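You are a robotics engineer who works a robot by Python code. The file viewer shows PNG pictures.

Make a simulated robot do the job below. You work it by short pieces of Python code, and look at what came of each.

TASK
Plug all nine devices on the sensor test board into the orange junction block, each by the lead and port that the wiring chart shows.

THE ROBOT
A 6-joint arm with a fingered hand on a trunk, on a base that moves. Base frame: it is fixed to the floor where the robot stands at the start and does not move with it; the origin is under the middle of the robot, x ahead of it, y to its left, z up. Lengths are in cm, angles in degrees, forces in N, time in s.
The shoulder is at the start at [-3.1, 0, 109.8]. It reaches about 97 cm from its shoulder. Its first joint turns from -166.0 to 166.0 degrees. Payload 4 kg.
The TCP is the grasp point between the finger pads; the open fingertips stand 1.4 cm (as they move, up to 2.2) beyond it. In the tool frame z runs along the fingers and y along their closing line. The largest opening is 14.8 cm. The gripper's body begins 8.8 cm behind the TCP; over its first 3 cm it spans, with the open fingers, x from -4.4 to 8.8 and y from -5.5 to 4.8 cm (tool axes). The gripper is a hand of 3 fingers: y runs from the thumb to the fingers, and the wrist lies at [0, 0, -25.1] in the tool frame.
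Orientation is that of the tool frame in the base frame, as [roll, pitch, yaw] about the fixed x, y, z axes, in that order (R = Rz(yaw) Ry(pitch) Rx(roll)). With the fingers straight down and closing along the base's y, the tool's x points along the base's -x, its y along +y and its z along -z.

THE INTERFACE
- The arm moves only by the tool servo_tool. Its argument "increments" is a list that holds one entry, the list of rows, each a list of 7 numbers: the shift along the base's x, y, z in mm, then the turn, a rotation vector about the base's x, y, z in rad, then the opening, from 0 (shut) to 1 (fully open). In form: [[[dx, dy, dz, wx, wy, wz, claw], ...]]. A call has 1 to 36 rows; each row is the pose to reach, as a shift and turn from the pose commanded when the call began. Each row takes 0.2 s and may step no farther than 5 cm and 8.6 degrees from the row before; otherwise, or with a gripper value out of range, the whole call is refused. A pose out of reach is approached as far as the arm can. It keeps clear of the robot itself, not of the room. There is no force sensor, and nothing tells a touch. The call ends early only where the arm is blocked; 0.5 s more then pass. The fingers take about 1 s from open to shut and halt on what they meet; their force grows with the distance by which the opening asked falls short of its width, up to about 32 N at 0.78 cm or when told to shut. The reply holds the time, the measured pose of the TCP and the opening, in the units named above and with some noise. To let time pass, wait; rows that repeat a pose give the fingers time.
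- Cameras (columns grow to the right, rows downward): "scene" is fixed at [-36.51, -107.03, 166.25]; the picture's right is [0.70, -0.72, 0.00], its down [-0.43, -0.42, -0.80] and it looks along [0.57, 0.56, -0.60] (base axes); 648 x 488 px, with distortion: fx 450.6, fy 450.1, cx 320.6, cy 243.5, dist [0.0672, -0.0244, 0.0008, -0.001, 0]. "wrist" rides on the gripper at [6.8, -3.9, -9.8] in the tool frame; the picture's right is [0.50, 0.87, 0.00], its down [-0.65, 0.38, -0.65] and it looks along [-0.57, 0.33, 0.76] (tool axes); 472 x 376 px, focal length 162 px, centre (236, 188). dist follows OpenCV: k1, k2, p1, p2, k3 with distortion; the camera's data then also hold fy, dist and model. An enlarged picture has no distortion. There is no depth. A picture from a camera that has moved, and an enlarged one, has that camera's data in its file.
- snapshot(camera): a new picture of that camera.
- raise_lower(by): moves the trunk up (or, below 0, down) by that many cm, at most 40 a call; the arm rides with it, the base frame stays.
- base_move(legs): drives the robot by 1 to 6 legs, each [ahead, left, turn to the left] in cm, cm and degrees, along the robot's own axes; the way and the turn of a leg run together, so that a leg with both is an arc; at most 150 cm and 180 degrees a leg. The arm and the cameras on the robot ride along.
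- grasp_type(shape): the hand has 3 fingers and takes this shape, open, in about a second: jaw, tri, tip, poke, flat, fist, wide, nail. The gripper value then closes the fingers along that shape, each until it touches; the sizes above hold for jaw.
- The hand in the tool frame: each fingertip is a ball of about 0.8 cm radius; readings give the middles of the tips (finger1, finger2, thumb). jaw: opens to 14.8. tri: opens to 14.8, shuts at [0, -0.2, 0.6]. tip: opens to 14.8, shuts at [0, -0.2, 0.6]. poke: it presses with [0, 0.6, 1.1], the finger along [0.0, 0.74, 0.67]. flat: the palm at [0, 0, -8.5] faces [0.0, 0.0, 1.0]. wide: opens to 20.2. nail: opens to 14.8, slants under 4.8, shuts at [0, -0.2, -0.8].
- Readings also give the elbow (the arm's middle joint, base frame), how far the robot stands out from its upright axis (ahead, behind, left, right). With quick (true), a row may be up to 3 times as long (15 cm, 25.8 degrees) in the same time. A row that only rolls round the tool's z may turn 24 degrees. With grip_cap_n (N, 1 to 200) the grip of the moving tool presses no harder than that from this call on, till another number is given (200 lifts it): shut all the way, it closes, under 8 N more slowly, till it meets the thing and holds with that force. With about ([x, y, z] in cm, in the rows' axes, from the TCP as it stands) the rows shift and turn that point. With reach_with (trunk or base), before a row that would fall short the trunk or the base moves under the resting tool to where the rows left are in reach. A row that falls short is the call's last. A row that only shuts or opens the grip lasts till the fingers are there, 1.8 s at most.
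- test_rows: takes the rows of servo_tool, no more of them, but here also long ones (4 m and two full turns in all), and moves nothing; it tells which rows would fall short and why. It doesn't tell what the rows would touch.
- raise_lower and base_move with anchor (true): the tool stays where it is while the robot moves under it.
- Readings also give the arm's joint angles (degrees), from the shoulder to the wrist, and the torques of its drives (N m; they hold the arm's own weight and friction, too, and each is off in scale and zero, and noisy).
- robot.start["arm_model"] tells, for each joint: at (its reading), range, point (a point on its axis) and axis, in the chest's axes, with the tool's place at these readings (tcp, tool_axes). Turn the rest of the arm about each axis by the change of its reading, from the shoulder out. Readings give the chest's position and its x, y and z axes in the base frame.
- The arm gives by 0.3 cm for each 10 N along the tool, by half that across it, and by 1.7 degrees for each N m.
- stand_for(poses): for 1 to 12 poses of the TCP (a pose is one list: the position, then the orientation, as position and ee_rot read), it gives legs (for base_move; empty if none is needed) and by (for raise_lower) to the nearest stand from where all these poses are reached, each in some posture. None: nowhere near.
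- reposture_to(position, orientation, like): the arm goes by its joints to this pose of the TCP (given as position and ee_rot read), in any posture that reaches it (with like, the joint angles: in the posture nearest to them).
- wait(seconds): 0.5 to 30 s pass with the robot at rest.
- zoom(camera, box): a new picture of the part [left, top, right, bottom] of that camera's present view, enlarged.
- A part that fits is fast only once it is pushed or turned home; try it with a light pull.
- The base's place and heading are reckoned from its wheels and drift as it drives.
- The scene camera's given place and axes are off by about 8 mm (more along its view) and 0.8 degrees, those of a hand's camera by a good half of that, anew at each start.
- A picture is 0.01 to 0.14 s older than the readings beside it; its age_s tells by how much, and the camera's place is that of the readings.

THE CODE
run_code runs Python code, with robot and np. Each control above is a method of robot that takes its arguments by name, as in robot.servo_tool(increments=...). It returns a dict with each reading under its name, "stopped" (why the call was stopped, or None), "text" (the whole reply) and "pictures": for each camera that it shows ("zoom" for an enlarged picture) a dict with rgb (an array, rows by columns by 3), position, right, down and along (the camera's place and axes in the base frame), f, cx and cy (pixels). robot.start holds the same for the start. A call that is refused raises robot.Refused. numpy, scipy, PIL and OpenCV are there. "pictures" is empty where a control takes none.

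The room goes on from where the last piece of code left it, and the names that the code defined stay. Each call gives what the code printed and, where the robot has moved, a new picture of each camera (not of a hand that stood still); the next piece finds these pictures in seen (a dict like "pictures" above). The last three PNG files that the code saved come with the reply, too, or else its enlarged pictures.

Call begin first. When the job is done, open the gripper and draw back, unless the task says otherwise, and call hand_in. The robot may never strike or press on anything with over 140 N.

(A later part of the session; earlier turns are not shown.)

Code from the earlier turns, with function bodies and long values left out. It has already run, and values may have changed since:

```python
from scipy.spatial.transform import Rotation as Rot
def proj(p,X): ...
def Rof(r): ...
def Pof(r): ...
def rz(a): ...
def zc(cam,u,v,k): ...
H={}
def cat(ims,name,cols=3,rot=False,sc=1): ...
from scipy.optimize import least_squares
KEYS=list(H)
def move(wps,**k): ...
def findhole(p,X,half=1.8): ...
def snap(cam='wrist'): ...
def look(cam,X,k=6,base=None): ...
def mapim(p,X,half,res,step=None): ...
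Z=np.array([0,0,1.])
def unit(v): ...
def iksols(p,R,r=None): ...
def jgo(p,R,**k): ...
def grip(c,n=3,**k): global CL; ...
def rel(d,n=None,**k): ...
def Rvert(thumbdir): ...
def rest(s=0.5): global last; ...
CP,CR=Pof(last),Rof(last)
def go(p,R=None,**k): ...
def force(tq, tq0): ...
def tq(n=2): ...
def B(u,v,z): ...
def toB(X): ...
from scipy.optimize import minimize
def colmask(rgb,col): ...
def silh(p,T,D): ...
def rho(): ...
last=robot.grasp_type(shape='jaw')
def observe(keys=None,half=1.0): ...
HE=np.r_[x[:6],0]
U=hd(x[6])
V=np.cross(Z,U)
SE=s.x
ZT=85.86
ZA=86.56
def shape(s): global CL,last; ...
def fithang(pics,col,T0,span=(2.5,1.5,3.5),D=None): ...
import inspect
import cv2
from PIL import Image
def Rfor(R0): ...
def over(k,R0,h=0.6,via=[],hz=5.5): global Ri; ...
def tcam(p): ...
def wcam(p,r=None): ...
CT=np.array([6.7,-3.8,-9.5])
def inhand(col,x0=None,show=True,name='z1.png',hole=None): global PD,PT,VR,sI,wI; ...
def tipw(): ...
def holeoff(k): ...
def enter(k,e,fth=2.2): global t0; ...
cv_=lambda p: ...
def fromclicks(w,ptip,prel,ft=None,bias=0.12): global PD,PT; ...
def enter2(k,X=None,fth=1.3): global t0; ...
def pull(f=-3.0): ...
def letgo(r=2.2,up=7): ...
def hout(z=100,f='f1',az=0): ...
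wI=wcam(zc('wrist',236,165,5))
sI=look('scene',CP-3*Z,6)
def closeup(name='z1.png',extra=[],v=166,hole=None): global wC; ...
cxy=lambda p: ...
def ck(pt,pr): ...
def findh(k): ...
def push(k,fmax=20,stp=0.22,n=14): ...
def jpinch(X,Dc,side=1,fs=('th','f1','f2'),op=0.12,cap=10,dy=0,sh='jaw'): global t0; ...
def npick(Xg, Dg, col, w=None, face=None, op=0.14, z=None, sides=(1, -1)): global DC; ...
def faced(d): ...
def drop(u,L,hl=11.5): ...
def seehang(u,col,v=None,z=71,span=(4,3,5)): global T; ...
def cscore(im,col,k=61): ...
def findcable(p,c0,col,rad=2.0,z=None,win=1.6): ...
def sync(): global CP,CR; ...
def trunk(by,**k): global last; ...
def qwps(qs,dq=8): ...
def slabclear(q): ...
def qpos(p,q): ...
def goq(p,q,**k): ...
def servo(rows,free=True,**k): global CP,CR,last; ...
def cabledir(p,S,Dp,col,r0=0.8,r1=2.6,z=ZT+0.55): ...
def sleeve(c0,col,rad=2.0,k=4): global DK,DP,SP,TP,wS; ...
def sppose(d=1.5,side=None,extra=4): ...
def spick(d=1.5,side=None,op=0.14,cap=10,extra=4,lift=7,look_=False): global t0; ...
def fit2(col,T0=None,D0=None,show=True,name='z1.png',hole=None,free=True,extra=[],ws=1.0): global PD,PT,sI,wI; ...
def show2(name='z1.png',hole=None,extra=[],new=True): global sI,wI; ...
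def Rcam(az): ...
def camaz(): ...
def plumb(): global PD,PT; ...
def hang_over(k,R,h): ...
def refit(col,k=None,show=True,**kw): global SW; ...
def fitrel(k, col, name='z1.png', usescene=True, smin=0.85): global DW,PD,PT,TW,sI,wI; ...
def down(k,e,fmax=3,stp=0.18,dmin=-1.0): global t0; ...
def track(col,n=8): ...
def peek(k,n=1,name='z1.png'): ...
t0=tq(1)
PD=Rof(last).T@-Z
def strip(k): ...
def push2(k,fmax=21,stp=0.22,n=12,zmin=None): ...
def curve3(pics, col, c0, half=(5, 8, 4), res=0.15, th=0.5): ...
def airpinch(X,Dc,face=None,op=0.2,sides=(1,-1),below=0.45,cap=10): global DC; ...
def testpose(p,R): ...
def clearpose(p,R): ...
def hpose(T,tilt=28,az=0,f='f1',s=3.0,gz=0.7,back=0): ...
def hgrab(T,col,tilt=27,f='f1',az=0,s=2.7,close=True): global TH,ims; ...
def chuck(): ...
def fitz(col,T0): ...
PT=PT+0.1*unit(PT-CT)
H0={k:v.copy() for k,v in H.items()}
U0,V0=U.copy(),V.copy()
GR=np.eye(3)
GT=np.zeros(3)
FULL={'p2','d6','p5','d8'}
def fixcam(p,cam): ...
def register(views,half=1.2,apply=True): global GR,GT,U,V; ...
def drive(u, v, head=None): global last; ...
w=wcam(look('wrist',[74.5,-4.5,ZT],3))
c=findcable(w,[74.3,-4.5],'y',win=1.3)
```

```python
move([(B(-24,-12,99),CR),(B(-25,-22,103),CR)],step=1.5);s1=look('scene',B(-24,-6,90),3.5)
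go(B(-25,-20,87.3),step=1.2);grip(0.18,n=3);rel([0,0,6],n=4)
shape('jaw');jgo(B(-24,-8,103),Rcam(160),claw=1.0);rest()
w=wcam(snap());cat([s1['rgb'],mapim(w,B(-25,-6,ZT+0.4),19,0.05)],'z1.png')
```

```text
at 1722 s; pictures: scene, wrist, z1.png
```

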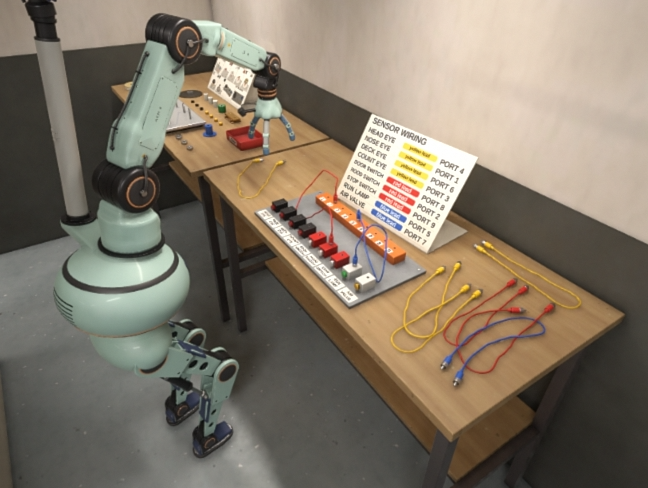

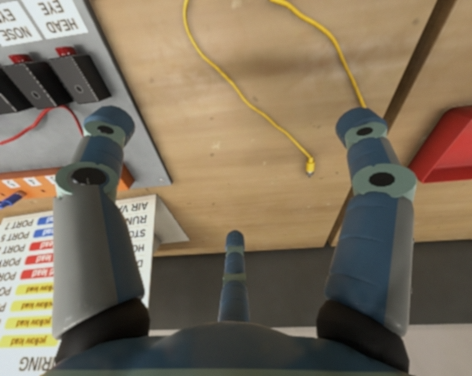

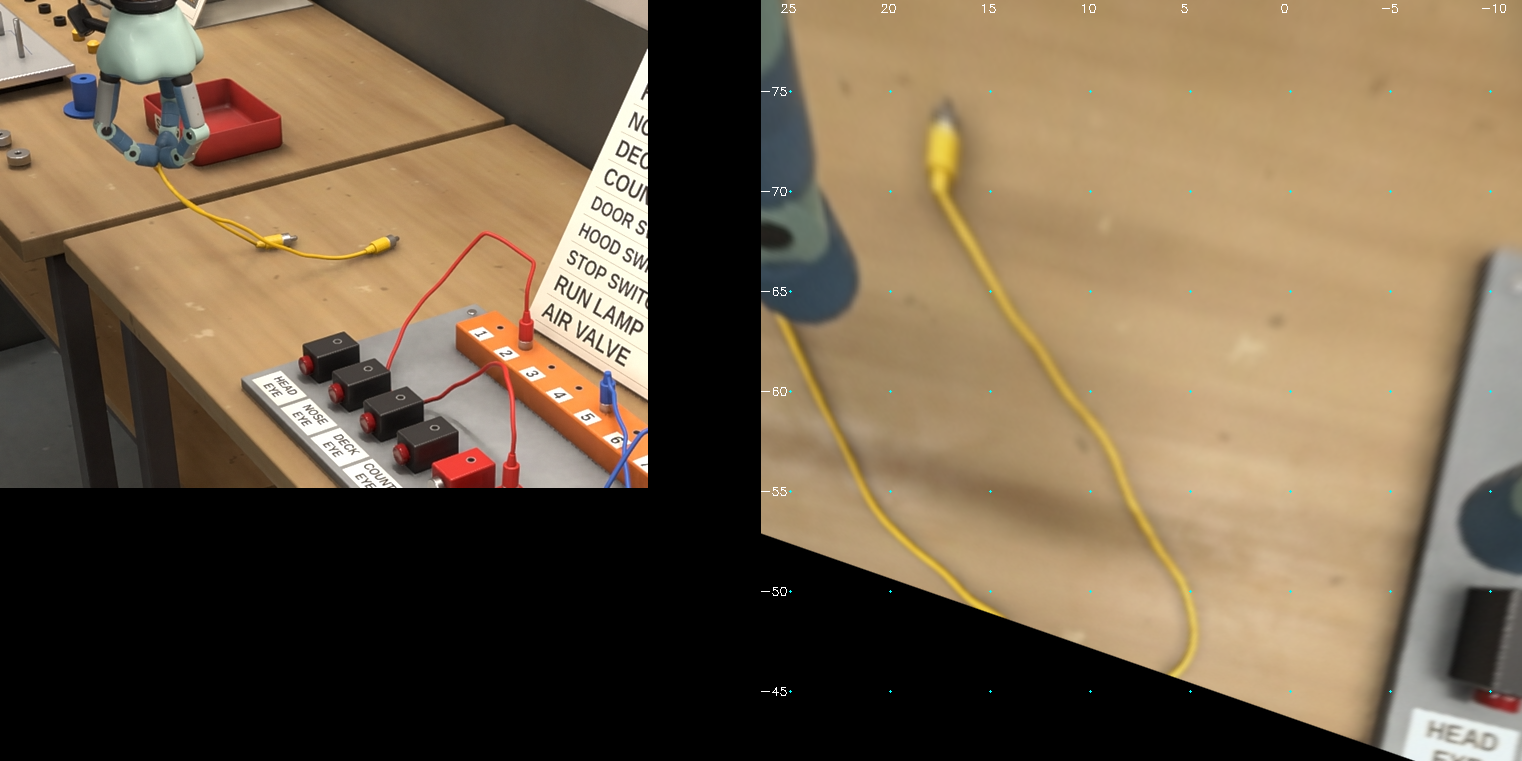

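```python
jgo(B(-36,-2,100),Rcam(-160),claw=1.0);rest()
w=wcam(snap());m=mapim(w,[67,22,ZA],10,0.03,2)
im=sleeve([66,27],'y',3.0,4);L=colmask(wS['rgb'],'y')
cat([m,im,np.repeat((L*255).astype(np.uint8)[...,None],3,2)],'z1.png',3)
```

```text
plug tip [69.01 23.96 86.56] dir -27 fit 0.97 cable dir -156 score 0.78 bend -51
at 1724 s; pictures: scene, wrist
```

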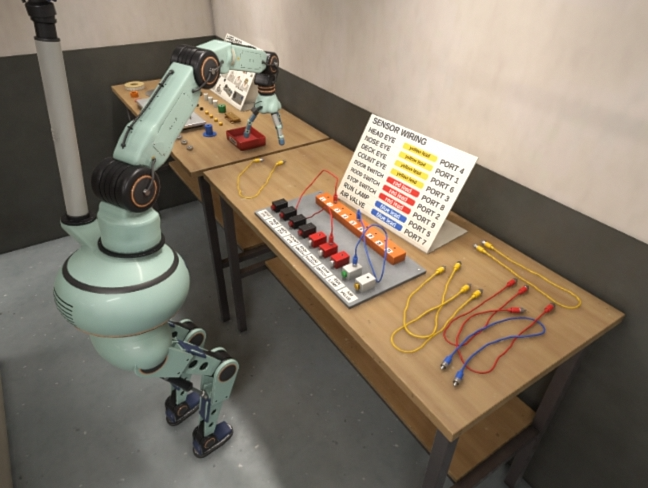

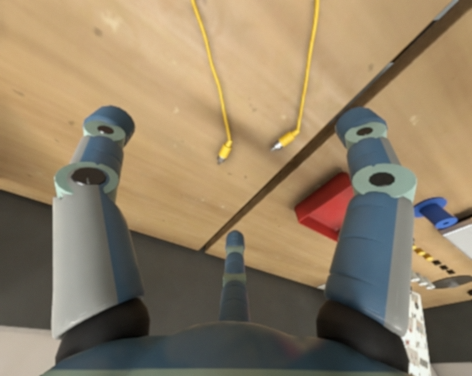

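```python
_cat0=cat
def cat(ims,name,cols=2,sc=1):
    _cat0(ims,name,cols,sc);im=Image.open(name)
    if max(im.size)>1980: k=1980/max(im.size);im.resize((int(im.size[0]*k),int(im.size[1]*k)),Image.LANCZOS).save(name)
P,R,ff=sppose();print(iksols(P,R),ff)
im0=im;spick(lift=8)
w=zc('wrist',236,165,3.5);s=look('scene',CP-2*Z,6);cat([im0,w['rgb'],s['rgb']],'z1.png',3)
```

```text
[-24.48  48.85   0.    66.24  -4.4   56.86 148.72] f1
spick f1 z 86.00 F 2.1 [1.09 0.99 1.03] [0.91 0.87 0.75] 0.01 [-24.8, 43.3, 0.0, 63.7, -3.8, 65.1, 148.3]
at 1748 s; pictures: scene, wrist, z1.png
```

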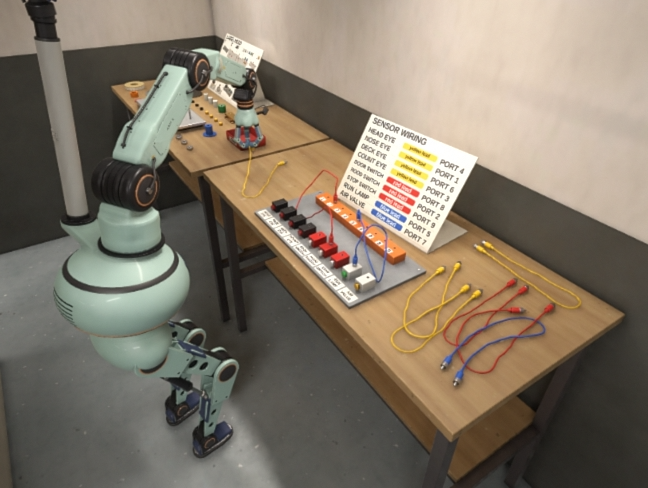

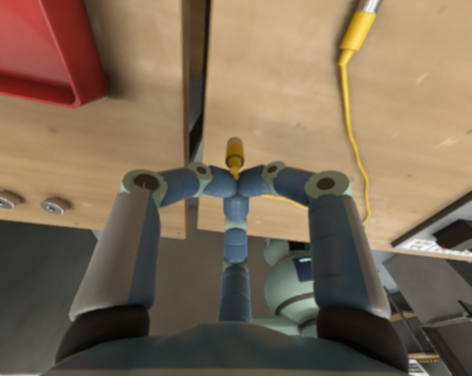

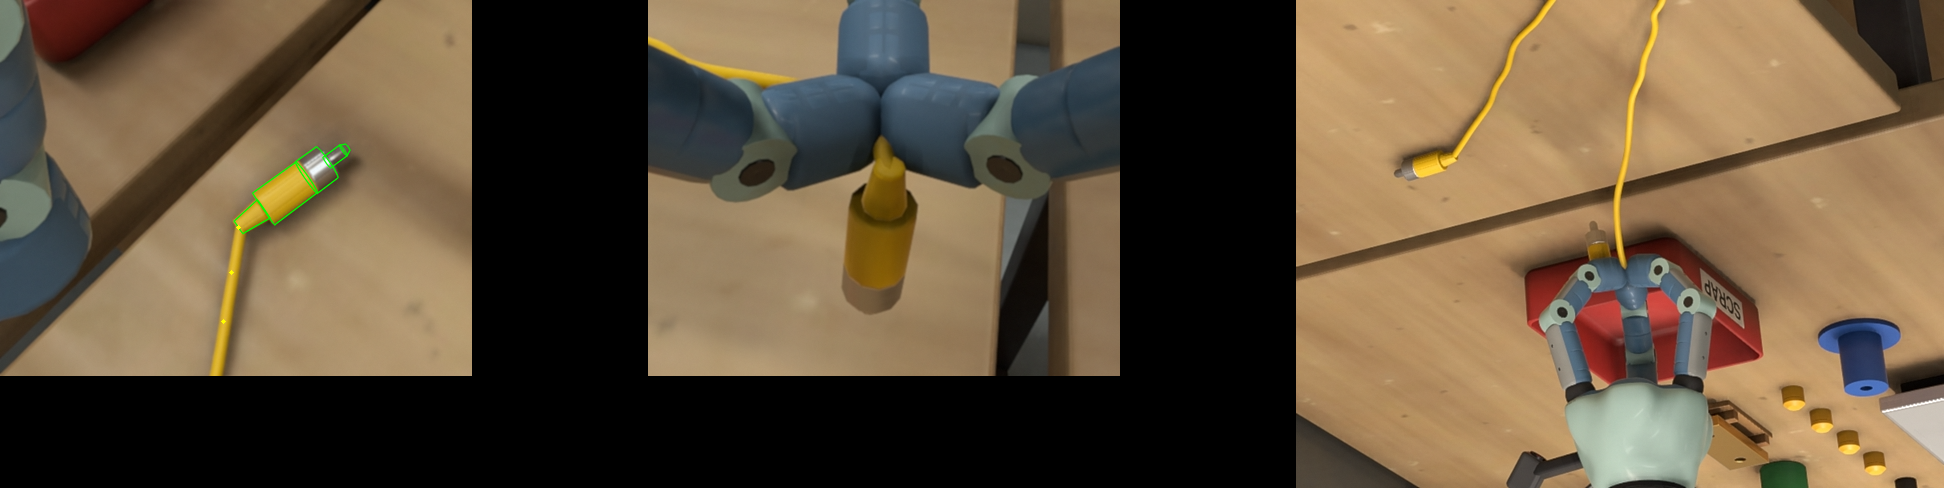

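```python
r1=robot.snapshot(camera='wrist');p1=r1['pictures']['wrist'];r2=robot.zoom(camera='wrist',box=[177,116,295,210]);p2=r2['pictures']['zoom']
for p in (p1,p2): print({k_:v for k_,v in p.items() if k_!='rgb'})
print(r2['text'])
p3=zc('wrist',236,163,4);print({k_:v for k_,v in p3.items() if k_ not in('rgb','raw')})
p4=look('scene',CP-2*Z,6);print({k_:v for k_,v in p4.items() if k_ not in('rgb','raw')})
Image.fromarray(np.hstack([p1['rgb'],p2['rgb'],p3['rgb'],p4['rgb'][:376]])[:,:1980]).save('z3.png')
```

```text
{'position': array([ 71.26,  25.58, 103.39]), 'right': array([-0.04, -1.  , -0.  ]), 'down': array([-0.75,  0.03,  0.66]), 'along': array([-0.66,  0.02, -0.75]), 'f': 161.9, 'cx': 236.0, 'cy': 188.0, 'age_s': 0.047}
{'position': array([ 71.26,  25.58, 103.39]), 'right': array([-0.04, -1.  , -0.  ]), 'down': array([-0.75,  0.03,  0.66]), 'along': array([-0.66,  0.02, -0.75]), 'f': 647.7, 'cx': 236.0, 'cy': 288.0, 'age_s': 0.047}
4.00 times; it has an f, cx and cy of its own
{'position': array([ 71.16,  25.53, 103.09]), 'right': array([-0.03, -1.  , -0.01]), 'down': array([-0.75,  0.02,  0.66]), 'along': array([-0.66,  0.03, -0.75]), 'f': 647.7, 'cx': 236.0, 'cy': 288.0, 'age_s': 0.047, 'cam': 'wrist'}
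{'position': array([ -35.66, -106.26,  166.6 ]), 'right': array([ 0.69, -0.72,  0.01]), 'down': array([-0.42, -0.42, -0.81]), 'along': array([ 0.59,  0.55, -0.59]), 'f': 2714.0, 'cx': 747.6, 'cy': 806.1, 'age_s': 0.028, 'cam': 'scene'}
at 1751 s; pictures: z3.png
```

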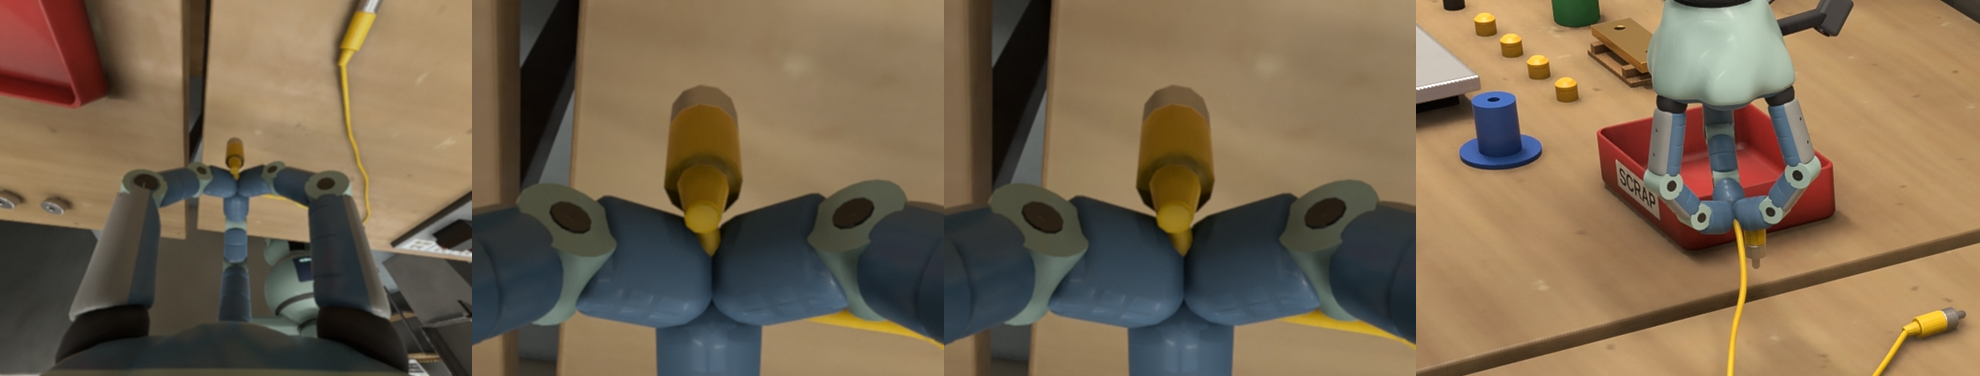

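```python
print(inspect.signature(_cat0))
def cat(ims,name,cols=2,sc=1):
    _cat0(ims,name,cols=cols,sc=sc);im=Image.open(name)
    if max(im.size)>1980: k=1980/max(im.size);im.resize((int(im.size[0]*k),int(im.size[1]*k)),Image.LANCZOS).save(name)
def pweight(p,col):
    L=colmask(p['rgb'],col);a=cv2.GaussianBlur(p['rgb'].astype(np.float32),(0,0),0.7)+4
    fing=((a[...,2]>a[...,0]*1.12)|((a[...,1]>a[...,0]*1.04)&(a[...,1]>a[...,2])))&(L<0.5)
    fing=cv2.morphologyEx(fing.astype(np.uint8),cv2.MORPH_OPEN,np.ones((7,7),np.uint8))>0
    return np.where(fing,-0.06,L-0.5).astype(np.float32),L
def fitrel(k,col,name=None,smin=0.62,first=False,verbose=True):
    global PT,PD,wI,sI,TW,DW
    P,R=Pof(last),Rof(last);T0=P+R@PT;D0=-Z
    wI=wcam(zc('wrist',236,160,4));sI=look('scene',T0-1.0*D0,6);offs=[]
    for p,half in ((wI,0.9),(sI,0.85)):
        X,s,_=findhole(p,H[k],half);offs.append(np.r_[(toB(X)-toB(H[k]))[:2],s])
        if s>smin: p['position']=p['position']-(X-H[k])
    pics=[wI,sI];Ws=[pweight(p,col) for p in pics]
    def un(x): D=unit(D0+np.r_[x[3:5]/2,0]);return x[:3]+3.2*D,D
    def f(x):
        T,D=un(x);return -sum(wt*(silh(p,T,D)*W[0]).sum()/255/(p['f']/((T0-p['position'])@p['along']))**2 for p,W,wt in zip(pics,Ws,(2,1.3)))+0.01*((x[2]-(T0-3.2*D0)[2])/0.25)**2+0.01*(x[3]**2+x[4]**2)/0.15**2
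    x=np.r_[T0-3.2*D0,0,0]
    for sc in ((0.6,0.3,0.1) if first else (0.25,0.08)): x=minimize(f,x,method='Nelder-Mead',options=dict(initial_simplex=np.r_[[x],x+np.eye(5)*sc],xatol=0.004,fatol=2e-4)).x
    TW,DW=un(x);fits=[float((silh(p,TW,DW)*W[1]).sum()/max(silh(p,TW,DW).sum(),1)) for p,W in zip(pics,Ws)]
    PT,PD=R.T@(TW-P),R.T@DW
    if verbose: print(' holes',np.round(offs,2).tolist(),'tip-hole',toB(TW)-toB(H[k]),'lean',np.degrees([DW@U,DW@V]).round(1),'swivel',PT-4.7*PD,np.round(fits,2))
    if name: show2(name,H[k],[],False)
    return TW-H[k]
def aim(k,col,h=1.4,n=4,name='z1.png'):
    rest(6)
    for it in range(n):
        E=[]
        for j in range(3):
            if j: rest(0.5+0.06*j)
            E.append(fitrel(k,col,first=(it==0 and j==0),verbose=(j==0)))
        e=np.mean(E,0);print('aim',it,(e@U).round(2),(e@V).round(2),e[2].round(2),'scatter',np.std(E,0))
        if np.hypot(*e[:2])<0.075 and abs(e[2]-h)<0.4: break
        if it<n-1: rel([-e[0],-e[1],h-e[2]],n=5,free=False);rest(4)
    if name: show2(name,H[k],[],False)
    return e
SW=np.array([1.2,-0.6,-0.3])
def carry(k,az,via,hz=9):
    # hand's yaw is turned through the joint's own range while it goes along the way points
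    R=Rcam(az);Pk=hang_over(k,R,hz);q1=iksols(Pk,R);assert q1 is not None,'no ik'
    q0=last['joint angles'];turn=-(q1[6]-q0[6])-(q1[0]-q0[0]);d=(az-camaz()+180)%360-180;d+=360*np.round((turn-d)/360)
    pts=list(via)+[Pk];a0=camaz();L=np.cumsum([np.linalg.norm(np.array(b)-a) for a,b in zip([CP]+pts,pts)]);wps=[];pa=CP;la=0
    for p,l in zip(pts,L):
        for s in (0.34,0.67,1): wps.append((pa+(np.array(p)-pa)*s,Rcam(a0+d*(la+(l-la)*s)/L[-1])))
        pa,la=np.array(p),l
    move(wps,step=2,astep=7);go(hang_over(k,R,2.6),R,step=1.2);go(hang_over(k,R,1.8),R,step=0.3);plumb();print('over',k,'turned %.0f'%d,last['joint angles'],rho())
carry('p1',125,[B(-30,-4,98),B(-14,-3,101)],hz=7)
e=aim('p1','y')
```

```text
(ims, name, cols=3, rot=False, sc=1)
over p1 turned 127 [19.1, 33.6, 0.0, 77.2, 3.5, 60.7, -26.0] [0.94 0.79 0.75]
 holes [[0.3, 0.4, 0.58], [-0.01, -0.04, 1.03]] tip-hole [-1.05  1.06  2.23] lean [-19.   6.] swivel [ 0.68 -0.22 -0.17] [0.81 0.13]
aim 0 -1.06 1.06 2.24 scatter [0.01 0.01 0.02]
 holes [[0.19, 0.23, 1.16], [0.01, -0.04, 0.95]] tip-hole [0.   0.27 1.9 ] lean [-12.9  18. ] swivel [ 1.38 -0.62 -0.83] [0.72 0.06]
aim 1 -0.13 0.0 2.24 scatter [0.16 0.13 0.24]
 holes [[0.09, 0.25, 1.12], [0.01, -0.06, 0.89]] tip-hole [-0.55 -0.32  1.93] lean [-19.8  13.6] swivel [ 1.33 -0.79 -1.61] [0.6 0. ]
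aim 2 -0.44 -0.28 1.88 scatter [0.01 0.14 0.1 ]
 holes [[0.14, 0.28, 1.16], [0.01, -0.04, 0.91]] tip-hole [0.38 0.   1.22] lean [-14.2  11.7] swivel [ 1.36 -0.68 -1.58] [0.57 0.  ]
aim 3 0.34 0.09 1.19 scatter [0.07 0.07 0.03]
at 1796 s; pictures: scene, wrist, z1.png
```

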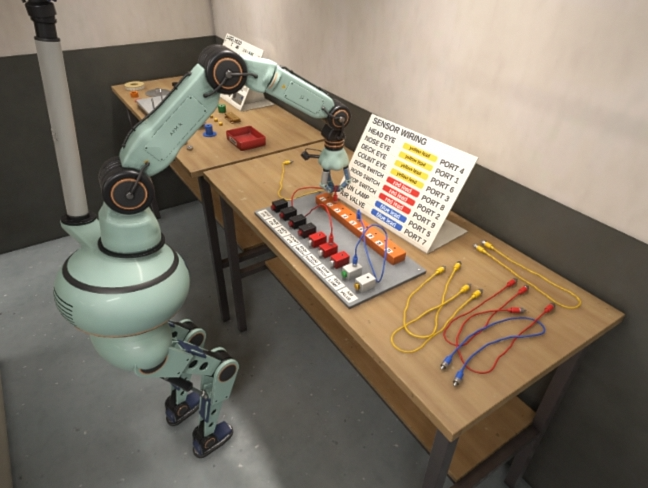

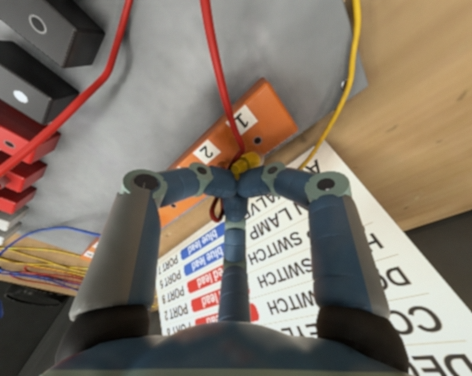

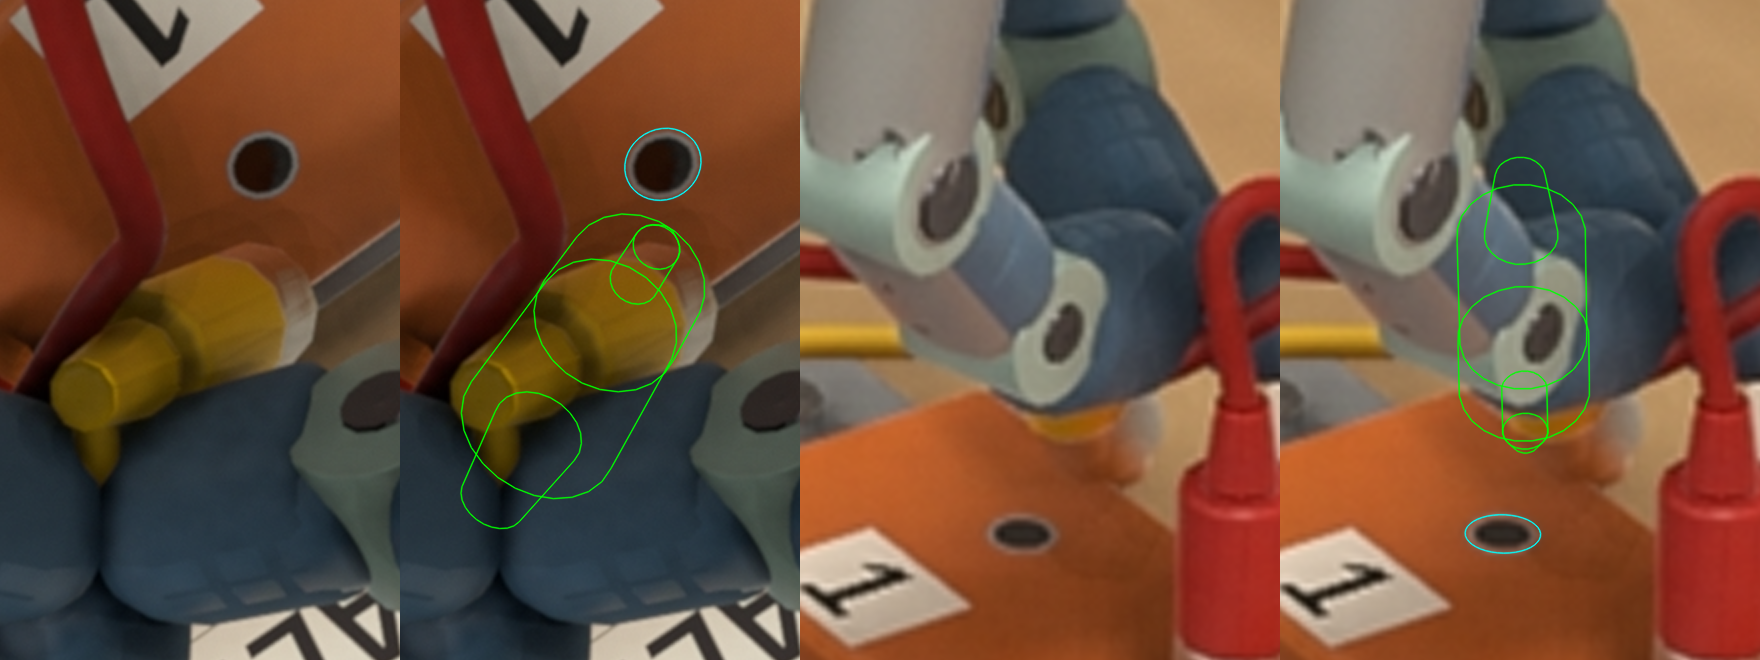

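```python
go(CP+1.0*Z,step=0.5);go(CP-10*U+1*V,step=1);go(CP,Rcam(107));rest(3);print(rho(),force(tq(2),tq(2)))
w=snap();cat([look('scene',B(-3,-3,95),4.5)['rgb'],cv2.resize(w['rgb'],None,fx=1.6,fy=1.6)],'z1.png')
```

```text
[0.94 0.86 0.75] [-0.06 -0.02 -0.19]
at 1808 s; pictures: scene, wrist, z1.png
```

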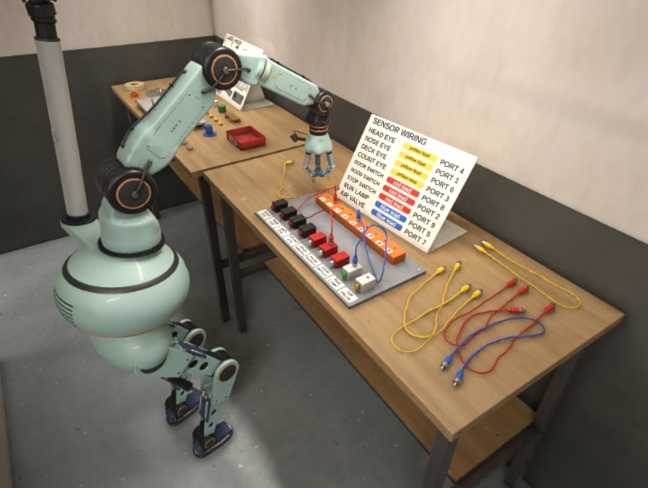

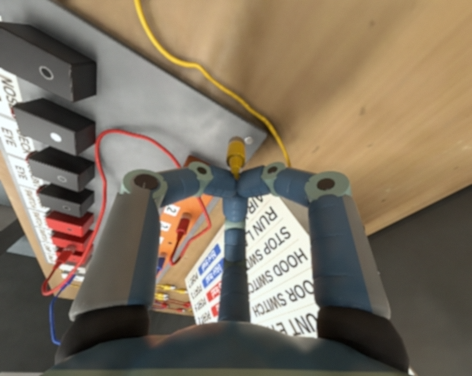

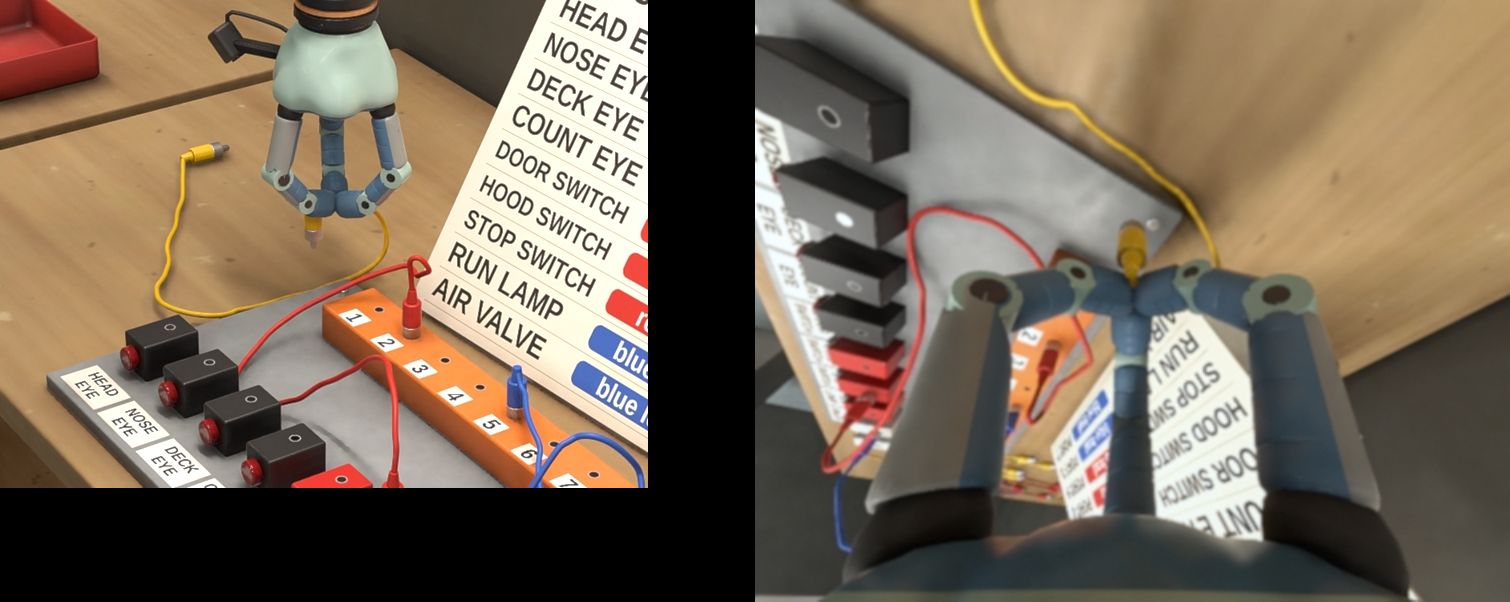

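```python
SW=np.array([1.2,-0.6,-0.4])
carry('d2',107,[B(-9,-8,100)],hz=5)
e=aim('d2','y')
```

```text
over d2 turned 0 [20.7, 14.6, 0.0, 111.4, 4.0, 45.9, -10.6] [0.94 0.86 0.75]
 holes [[0.04, 0.17, 0.77], [-0.05, -0.05, 0.96]] tip-hole [-0.43 -0.35  2.03] lean [-2.2 -0.6] swivel [ 1.39 -0.93 -0.71] [0.86 0.27]
aim 0 -0.49 -0.4 2.04 scatter [0.02 0.06 0.01]
 holes [[0.11, 0.31, 1.1], [-0.05, -0.05, 0.94]] tip-hole [-0.15 -0.15  1.49] lean [-6.6 -3.8] swivel [ 1.21 -0.91 -0.54] [0.85 0.27]
aim 1 -0.12 -0.11 1.5 scatter [0.02 0.03 0.04]
 holes [[0.16, 0.2, 1.14], [-0.05, -0.05, 0.93]] tip-hole [0.12 0.17 1.32] lean [-3.1 -0.6] swivel [ 1.42 -0.92 -0.59] [0.87 0.26]
aim 2 0.08 0.16 1.34 scatter [0.   0.04 0.04]
 holes [[0.08, 0.18, 1.13], [-0.05, -0.05, 0.91]] tip-hole [ 0.11 -0.03  1.26] lean [-2.4 -0.5] swivel [ 1.42 -0.93 -0.7 ] [0.86 0.26]
aim 3 0.07 -0.07 1.28 scatter [0.02 0.03 0.01]
at 1869 s; pictures: scene, wrist, z1.png
```

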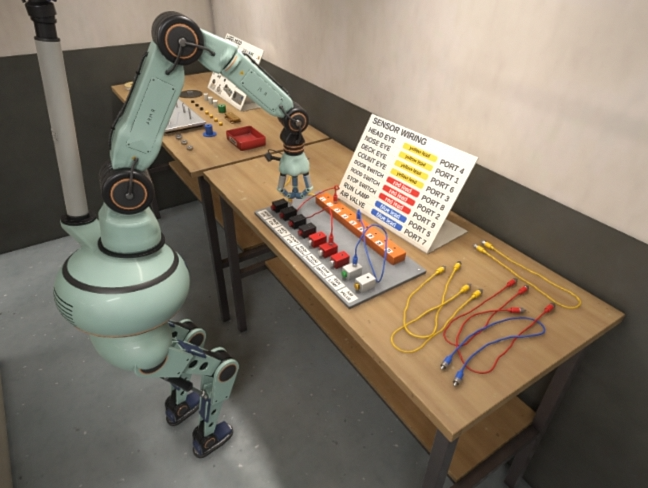

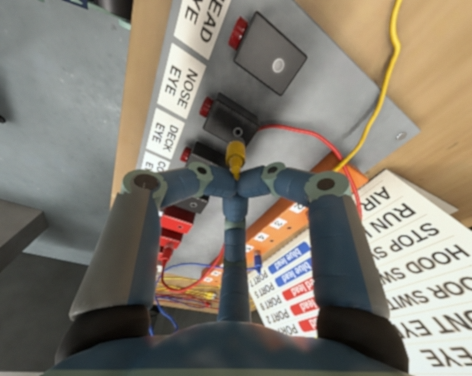

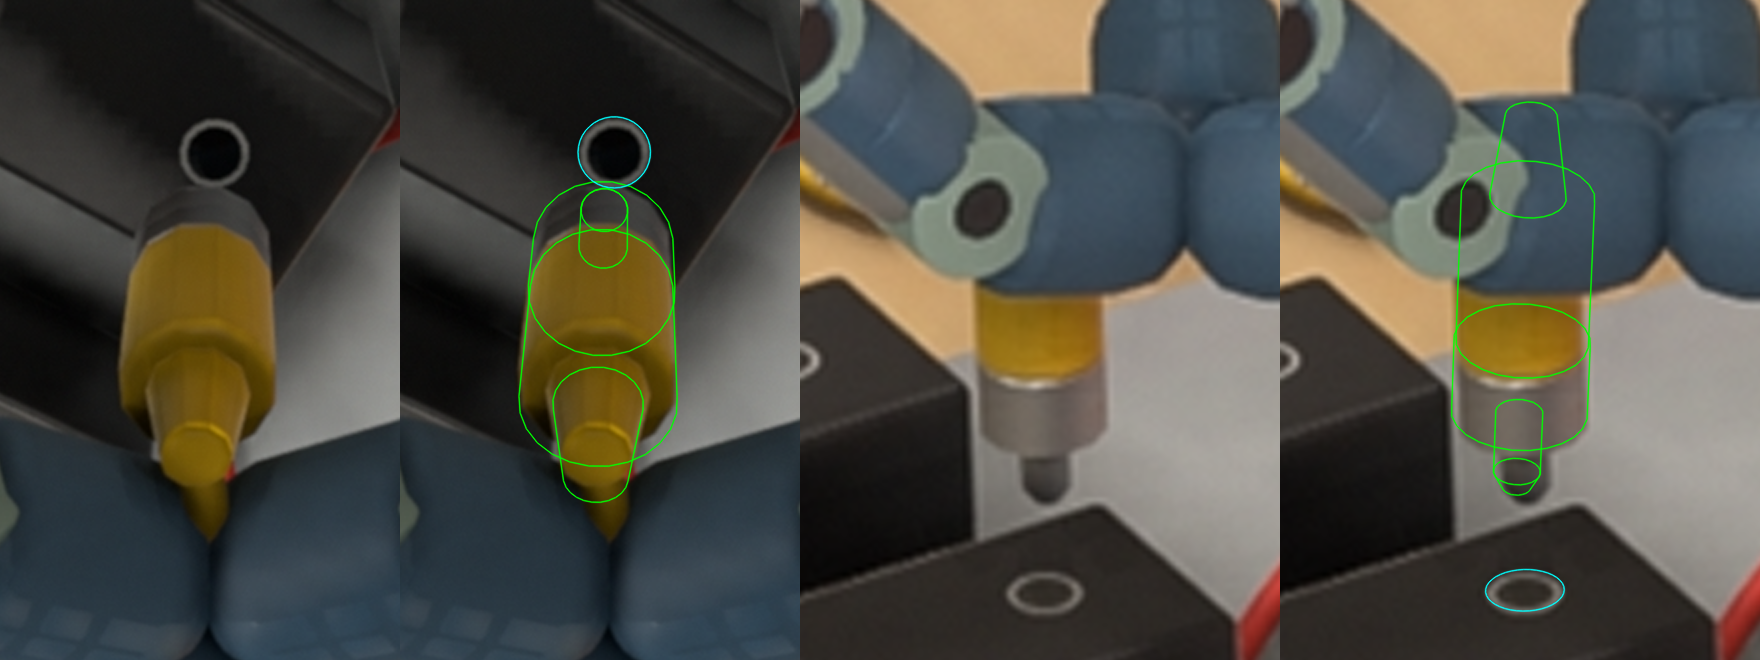

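```python
def lowend(col):
    im=zc('wrist',236,160,4)['rgb'];L=(colmask(im,col)>0.5).astype(np.uint8);L[:,:150]=0;L[:,322:]=0
    n,lab,stt,cen=cv2.connectedComponentsWithStats(cv2.morphologyEx(L,cv2.MORPH_OPEN,np.ones((15,15),np.uint8)));i=1+np.argmax(stt[1:,4]);yy,xx=np.nonzero(lab==i)
    top=np.percentile(yy,0.5);m=yy<top+45;return np.array([xx[m].mean(),top])/50
def dip(k,col,e,depth=0.4):
    global t0
    a=lowend(col);rel([-e[0],-e[1],0.55-e[2]],n=6,free=False);rest(3);t0=tq(2);i1=peek(k,1,None)
    rel([0,0,-0.55-depth],n=9,free=False);rest(0.5);F=force(tq(2),t0);b=lowend(col);i2=peek(k,1,None);d=b-a
    ok=abs(d[0])<0.22 and -0.2<d[1]<0.4;print('dip: low end moved',d,'F %.1f'%F[2],'IN' if ok else 'SKID');return ok,i1+i2
ok,ims=dip('d2','y',e);cat(ims,'z1.png',4,0.8)
```

```text
dip: low end moved [ 0.05 -0.24] F 0.1 SKID
at 1881 s; pictures: scene, wrist, z1.png
```

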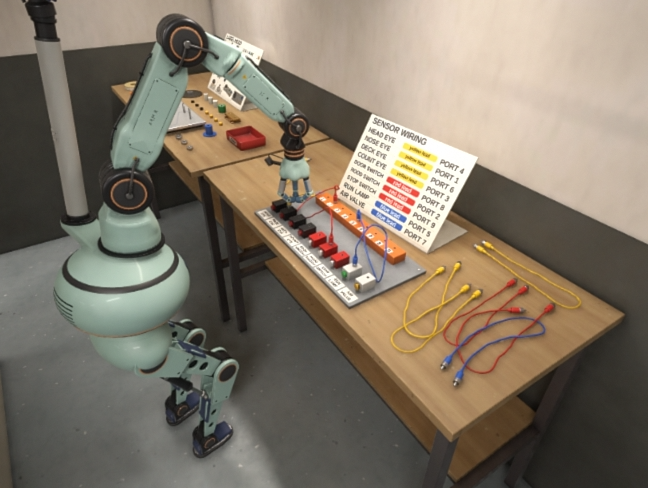

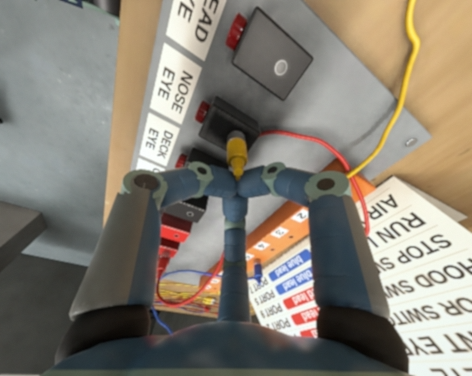

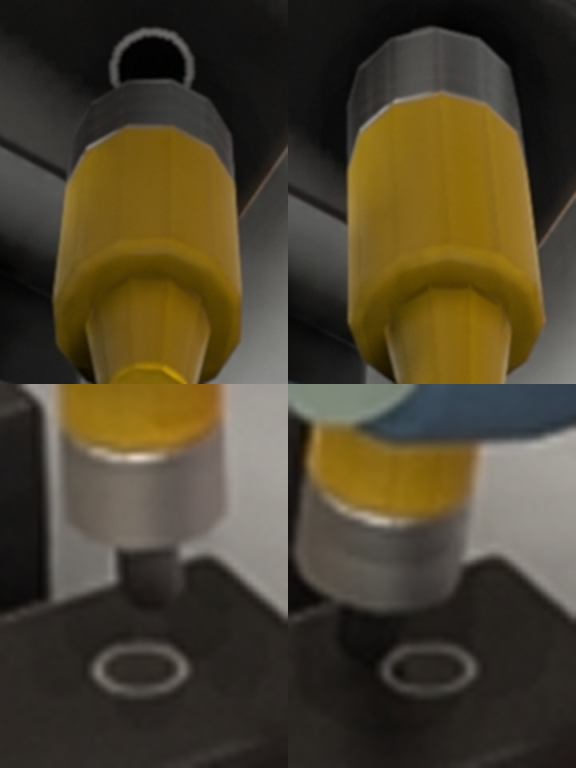

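```python
k='d2';inw=-unit(np.r_[(CR@CT)[:2],0]);ims=[]
for i in range(5):
    rel(0.2*inw-0.03*Z,n=2,free=False);ims+=peek(k,1,None);print(lowend('y'),end=' ')
cat(ims,'z1.png',5,0.8)
```

```text
[4.78 1.98] [4.76 1.92] [4.77 1.82] [4.77 1.66] [4.74 1.5 ]
at 1885 s; pictures: scene, wrist, z1.png
```

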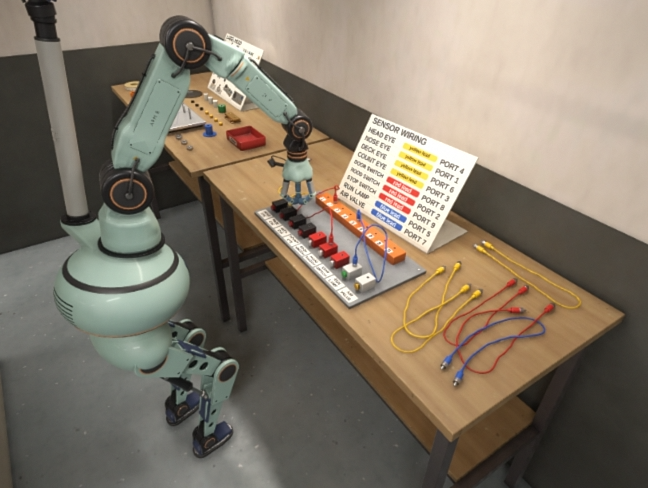

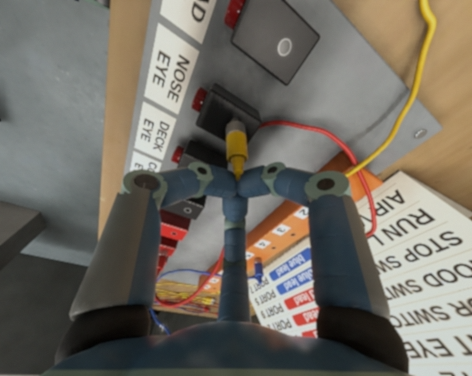

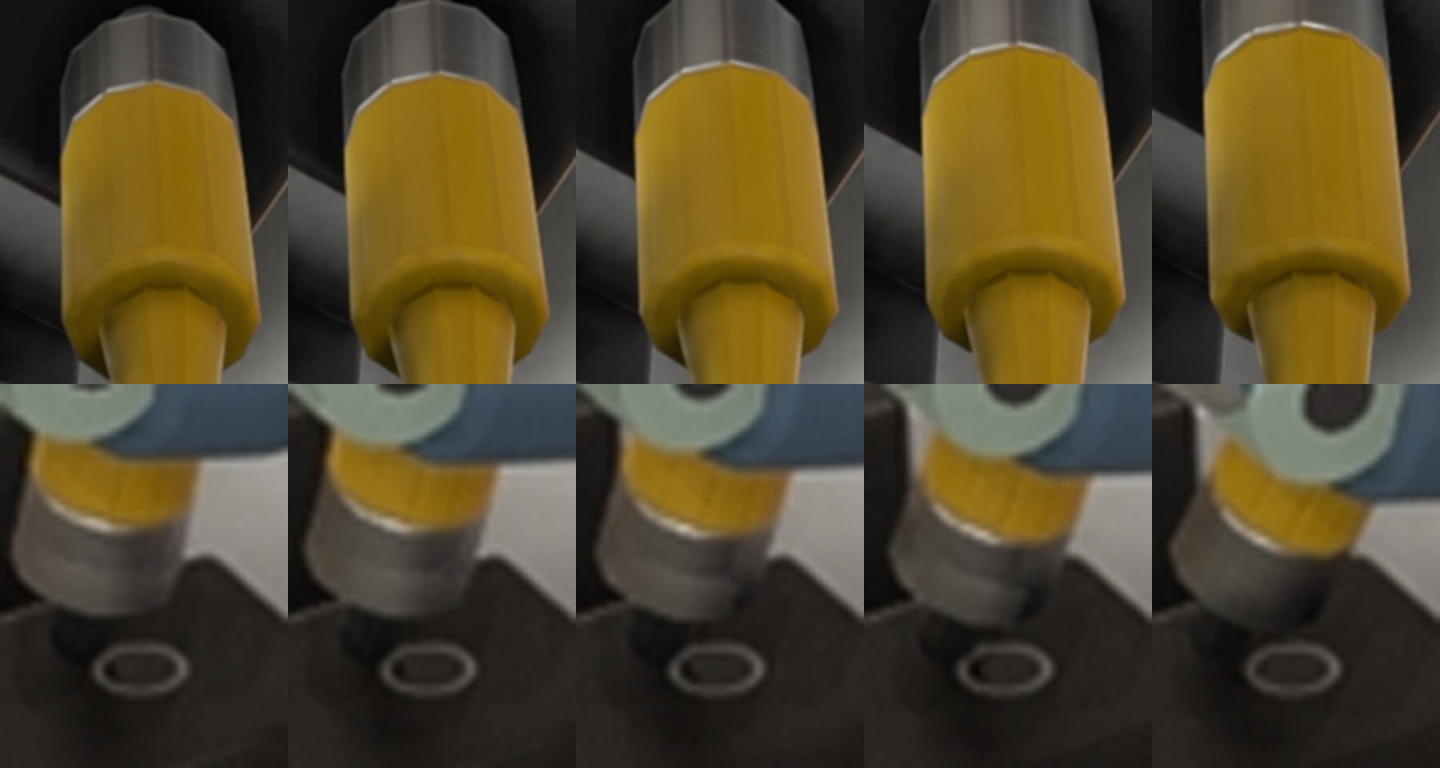

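```python
ims=[]
def strip2(k,sc=6):
    s=look('scene',H[k]+1*Z,6);u,v=proj(s,H[k]+0.8*Z).astype(int);return cv2.resize(np.clip(s['rgb'][v-35:v+28,u-28:u+28]*1.5,0,255).astype(np.uint8),None,fx=sc,fy=sc,interpolation=cv2.INTER_CUBIC)
for i in range(5):
    rel(0.1*inw+0.05*Z,n=2,free=False);ims.append(strip2(k));print(lowend('y'),Pof(last)[2],end=' ')
cat(ims,'z1.png',5)
```

```text
[4.73 1.56] 93.66 [4.79 1.76] 93.74 [4.77 1.7 ] 93.69 [4.14 2.06] 93.81 [4.3 2.1] 93.86
at 1888 s; pictures: scene, wrist, z1.png
```

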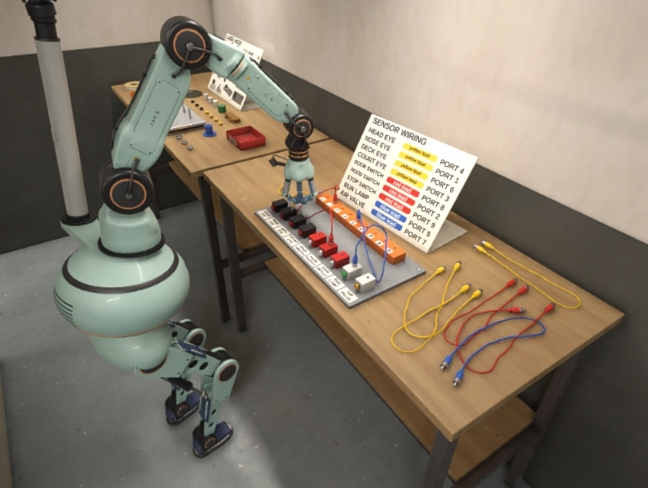

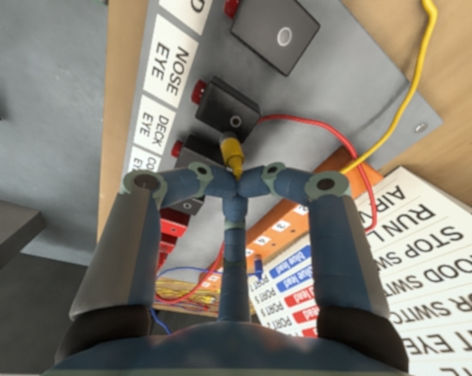

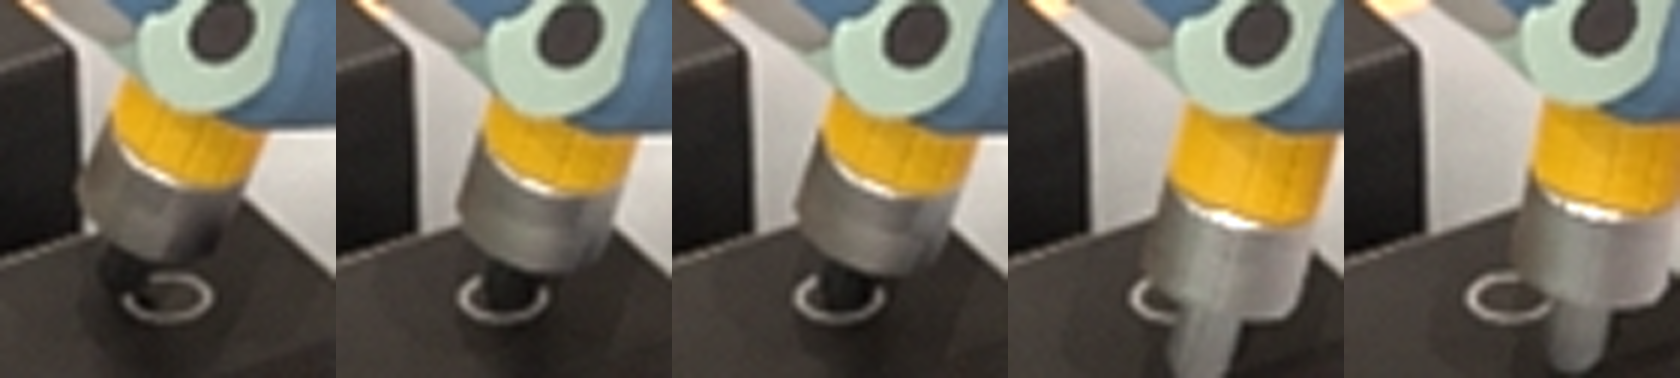

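```python
OFFS={}
def fitrel(k,col,name=None,smin=0.85,first=False,verbose=True,find=True,plumbw=0.01):
    global PT,PD,wI,sI,TW,DW
    P,R=Pof(last),Rof(last);T0=P+R@PT;D0=-Z
    wI=wcam(zc('wrist',236,160,4));sI=look('scene',T0-1.0*D0,6);offs=[]
    for p,half,c in ((wI,0.9,'w'),(sI,0.85,'s')):
        lst=OFFS.setdefault((k,c),[]);s=0
        if find: X,s,_=findhole(p,H[k],half)
        if s>smin: lst.append(X-H[k]);o=X-H[k]
        else: o=np.mean(lst,0) if lst else np.zeros(3)
        offs.append([o@U,o@V,s]);p['position']=p['position']-o
    pics=[wI,sI];Ws=[pweight(p,col) for p in pics]
    def un(x): D=unit(D0+np.r_[x[3:5]/2,0]);return x[:3]+3.2*D,D
    def f(x):
        T,D=un(x);return -sum(wt*(silh(p,T,D)*W[0]).sum()/255/(p['f']/((T0-p['position'])@p['along']))**2 for p,W,wt in zip(pics,Ws,(2,1.3)))+0.01*((x[2]-(T0-3.2*D0)[2])/0.25)**2+plumbw*(x[3]**2+x[4]**2)/0.15**2
    x=np.r_[T0-3.2*D0,0,0]
    for sc in ((0.6,0.3,0.1) if first else (0.25,0.08)): x=minimize(f,x,method='Nelder-Mead',options=dict(initial_simplex=np.r_[[x],x+np.eye(5)*sc],xatol=0.004,fatol=2e-4)).x
    TW,DW=un(x);fits=[float((silh(p,TW,DW)*W[1]).sum()/max(silh(p,TW,DW).sum(),1)) for p,W in zip(pics,Ws)]
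    PT,PD=R.T@(TW-P),R.T@DW
    if verbose: print(' holes',np.round(offs,2).tolist(),'tip-hole',toB(TW)-toB(H[k]),'lean',np.degrees([DW@U,DW@V]).round(1),'swivel',PT-4.7*PD,np.round(fits,2))
    if name: show2(name,H[k],[],False)
    return TW-H[k]
def meas(k,col,n=3,**kw):
    E=[];L=[]
    for j in range(n):
        if j: rest(0.5+0.06*j)
        E.append(fitrel(k,col,verbose=False,**kw));L.append(DW)
    e=np.mean(E,0);print('  tip-hole U %.2f V %.2f z %.2f'%(e@U,e@V,e[2]),'sd %.2f'%np.std(E,0)[:2].max(),'lean',np.degrees(np.mean(L,0)@np.array([U,V]).T).round(1));return e
def thread(k,col,tries=3):
    global t0
    OFFS.pop((k,'w'),None);OFFS.pop((k,'s'),None);ims=[]
    for tr in range(tries):
        rest(6);e=meas(k,col,first=True)
        if -DW[2]<np.cos(np.radians(9)): print('plug is not plumb');show2('z1.png',H[k],[],False);return False
        if np.hypot(*e[:2])>0.3 or e[2]>1.9: rel([-e[0],-e[1],1.5-e[2]],n=4,free=False);rest(5);e=meas(k,col)
        rel([-e[0],-e[1],0.55-e[2]],n=3,free=False);rest(5);e=meas(k,col,2,find=False)
        g=0.7 if np.hypot(*e[:2])>0.1 else 0
        rel([-g*e[0],-g*e[1],0.22-e[2]],n=1,free=False);rest(7);t0=tq(2);ims+=peek(k,1,None)
        rel([0,0,-0.5],n=1,free=False);rest(0.5);ims+=peek(k,1,None);e=meas(k,col,1,find=False,plumbw=0.002,first=True)
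        ok=np.hypot(*e[:2])<0.27;print('try',tr,'IN' if ok else 'OUT','F %.1f'%force(tq(2),t0)[2])
        if ok: break
        rel([0,0,1.8],n=6,free=False)
    cat(ims,'z1.png',6,0.8);return ok
rel([0,0,1.5],n=4,free=False);rel(-1.4*inw,n=6,free=False);SW=np.array([1.4,-0.92,-0.65]);plumb()
ok=thread('d2','y')
```

```text
tip-hole U -0.16 V 0.18 z 1.40 sd 0.03 lean [-7.6 -2.7]
  tip-hole U -0.01 V -0.01 z 0.71 sd 0.01 lean [-6.5 -2.1]
  tip-hole U -0.04 V -0.14 z 0.12 sd 0.00 lean [-7.1 -2.8]
try 0 IN F 0.9
at 1916 s; pictures: scene, wrist, z1.png
```

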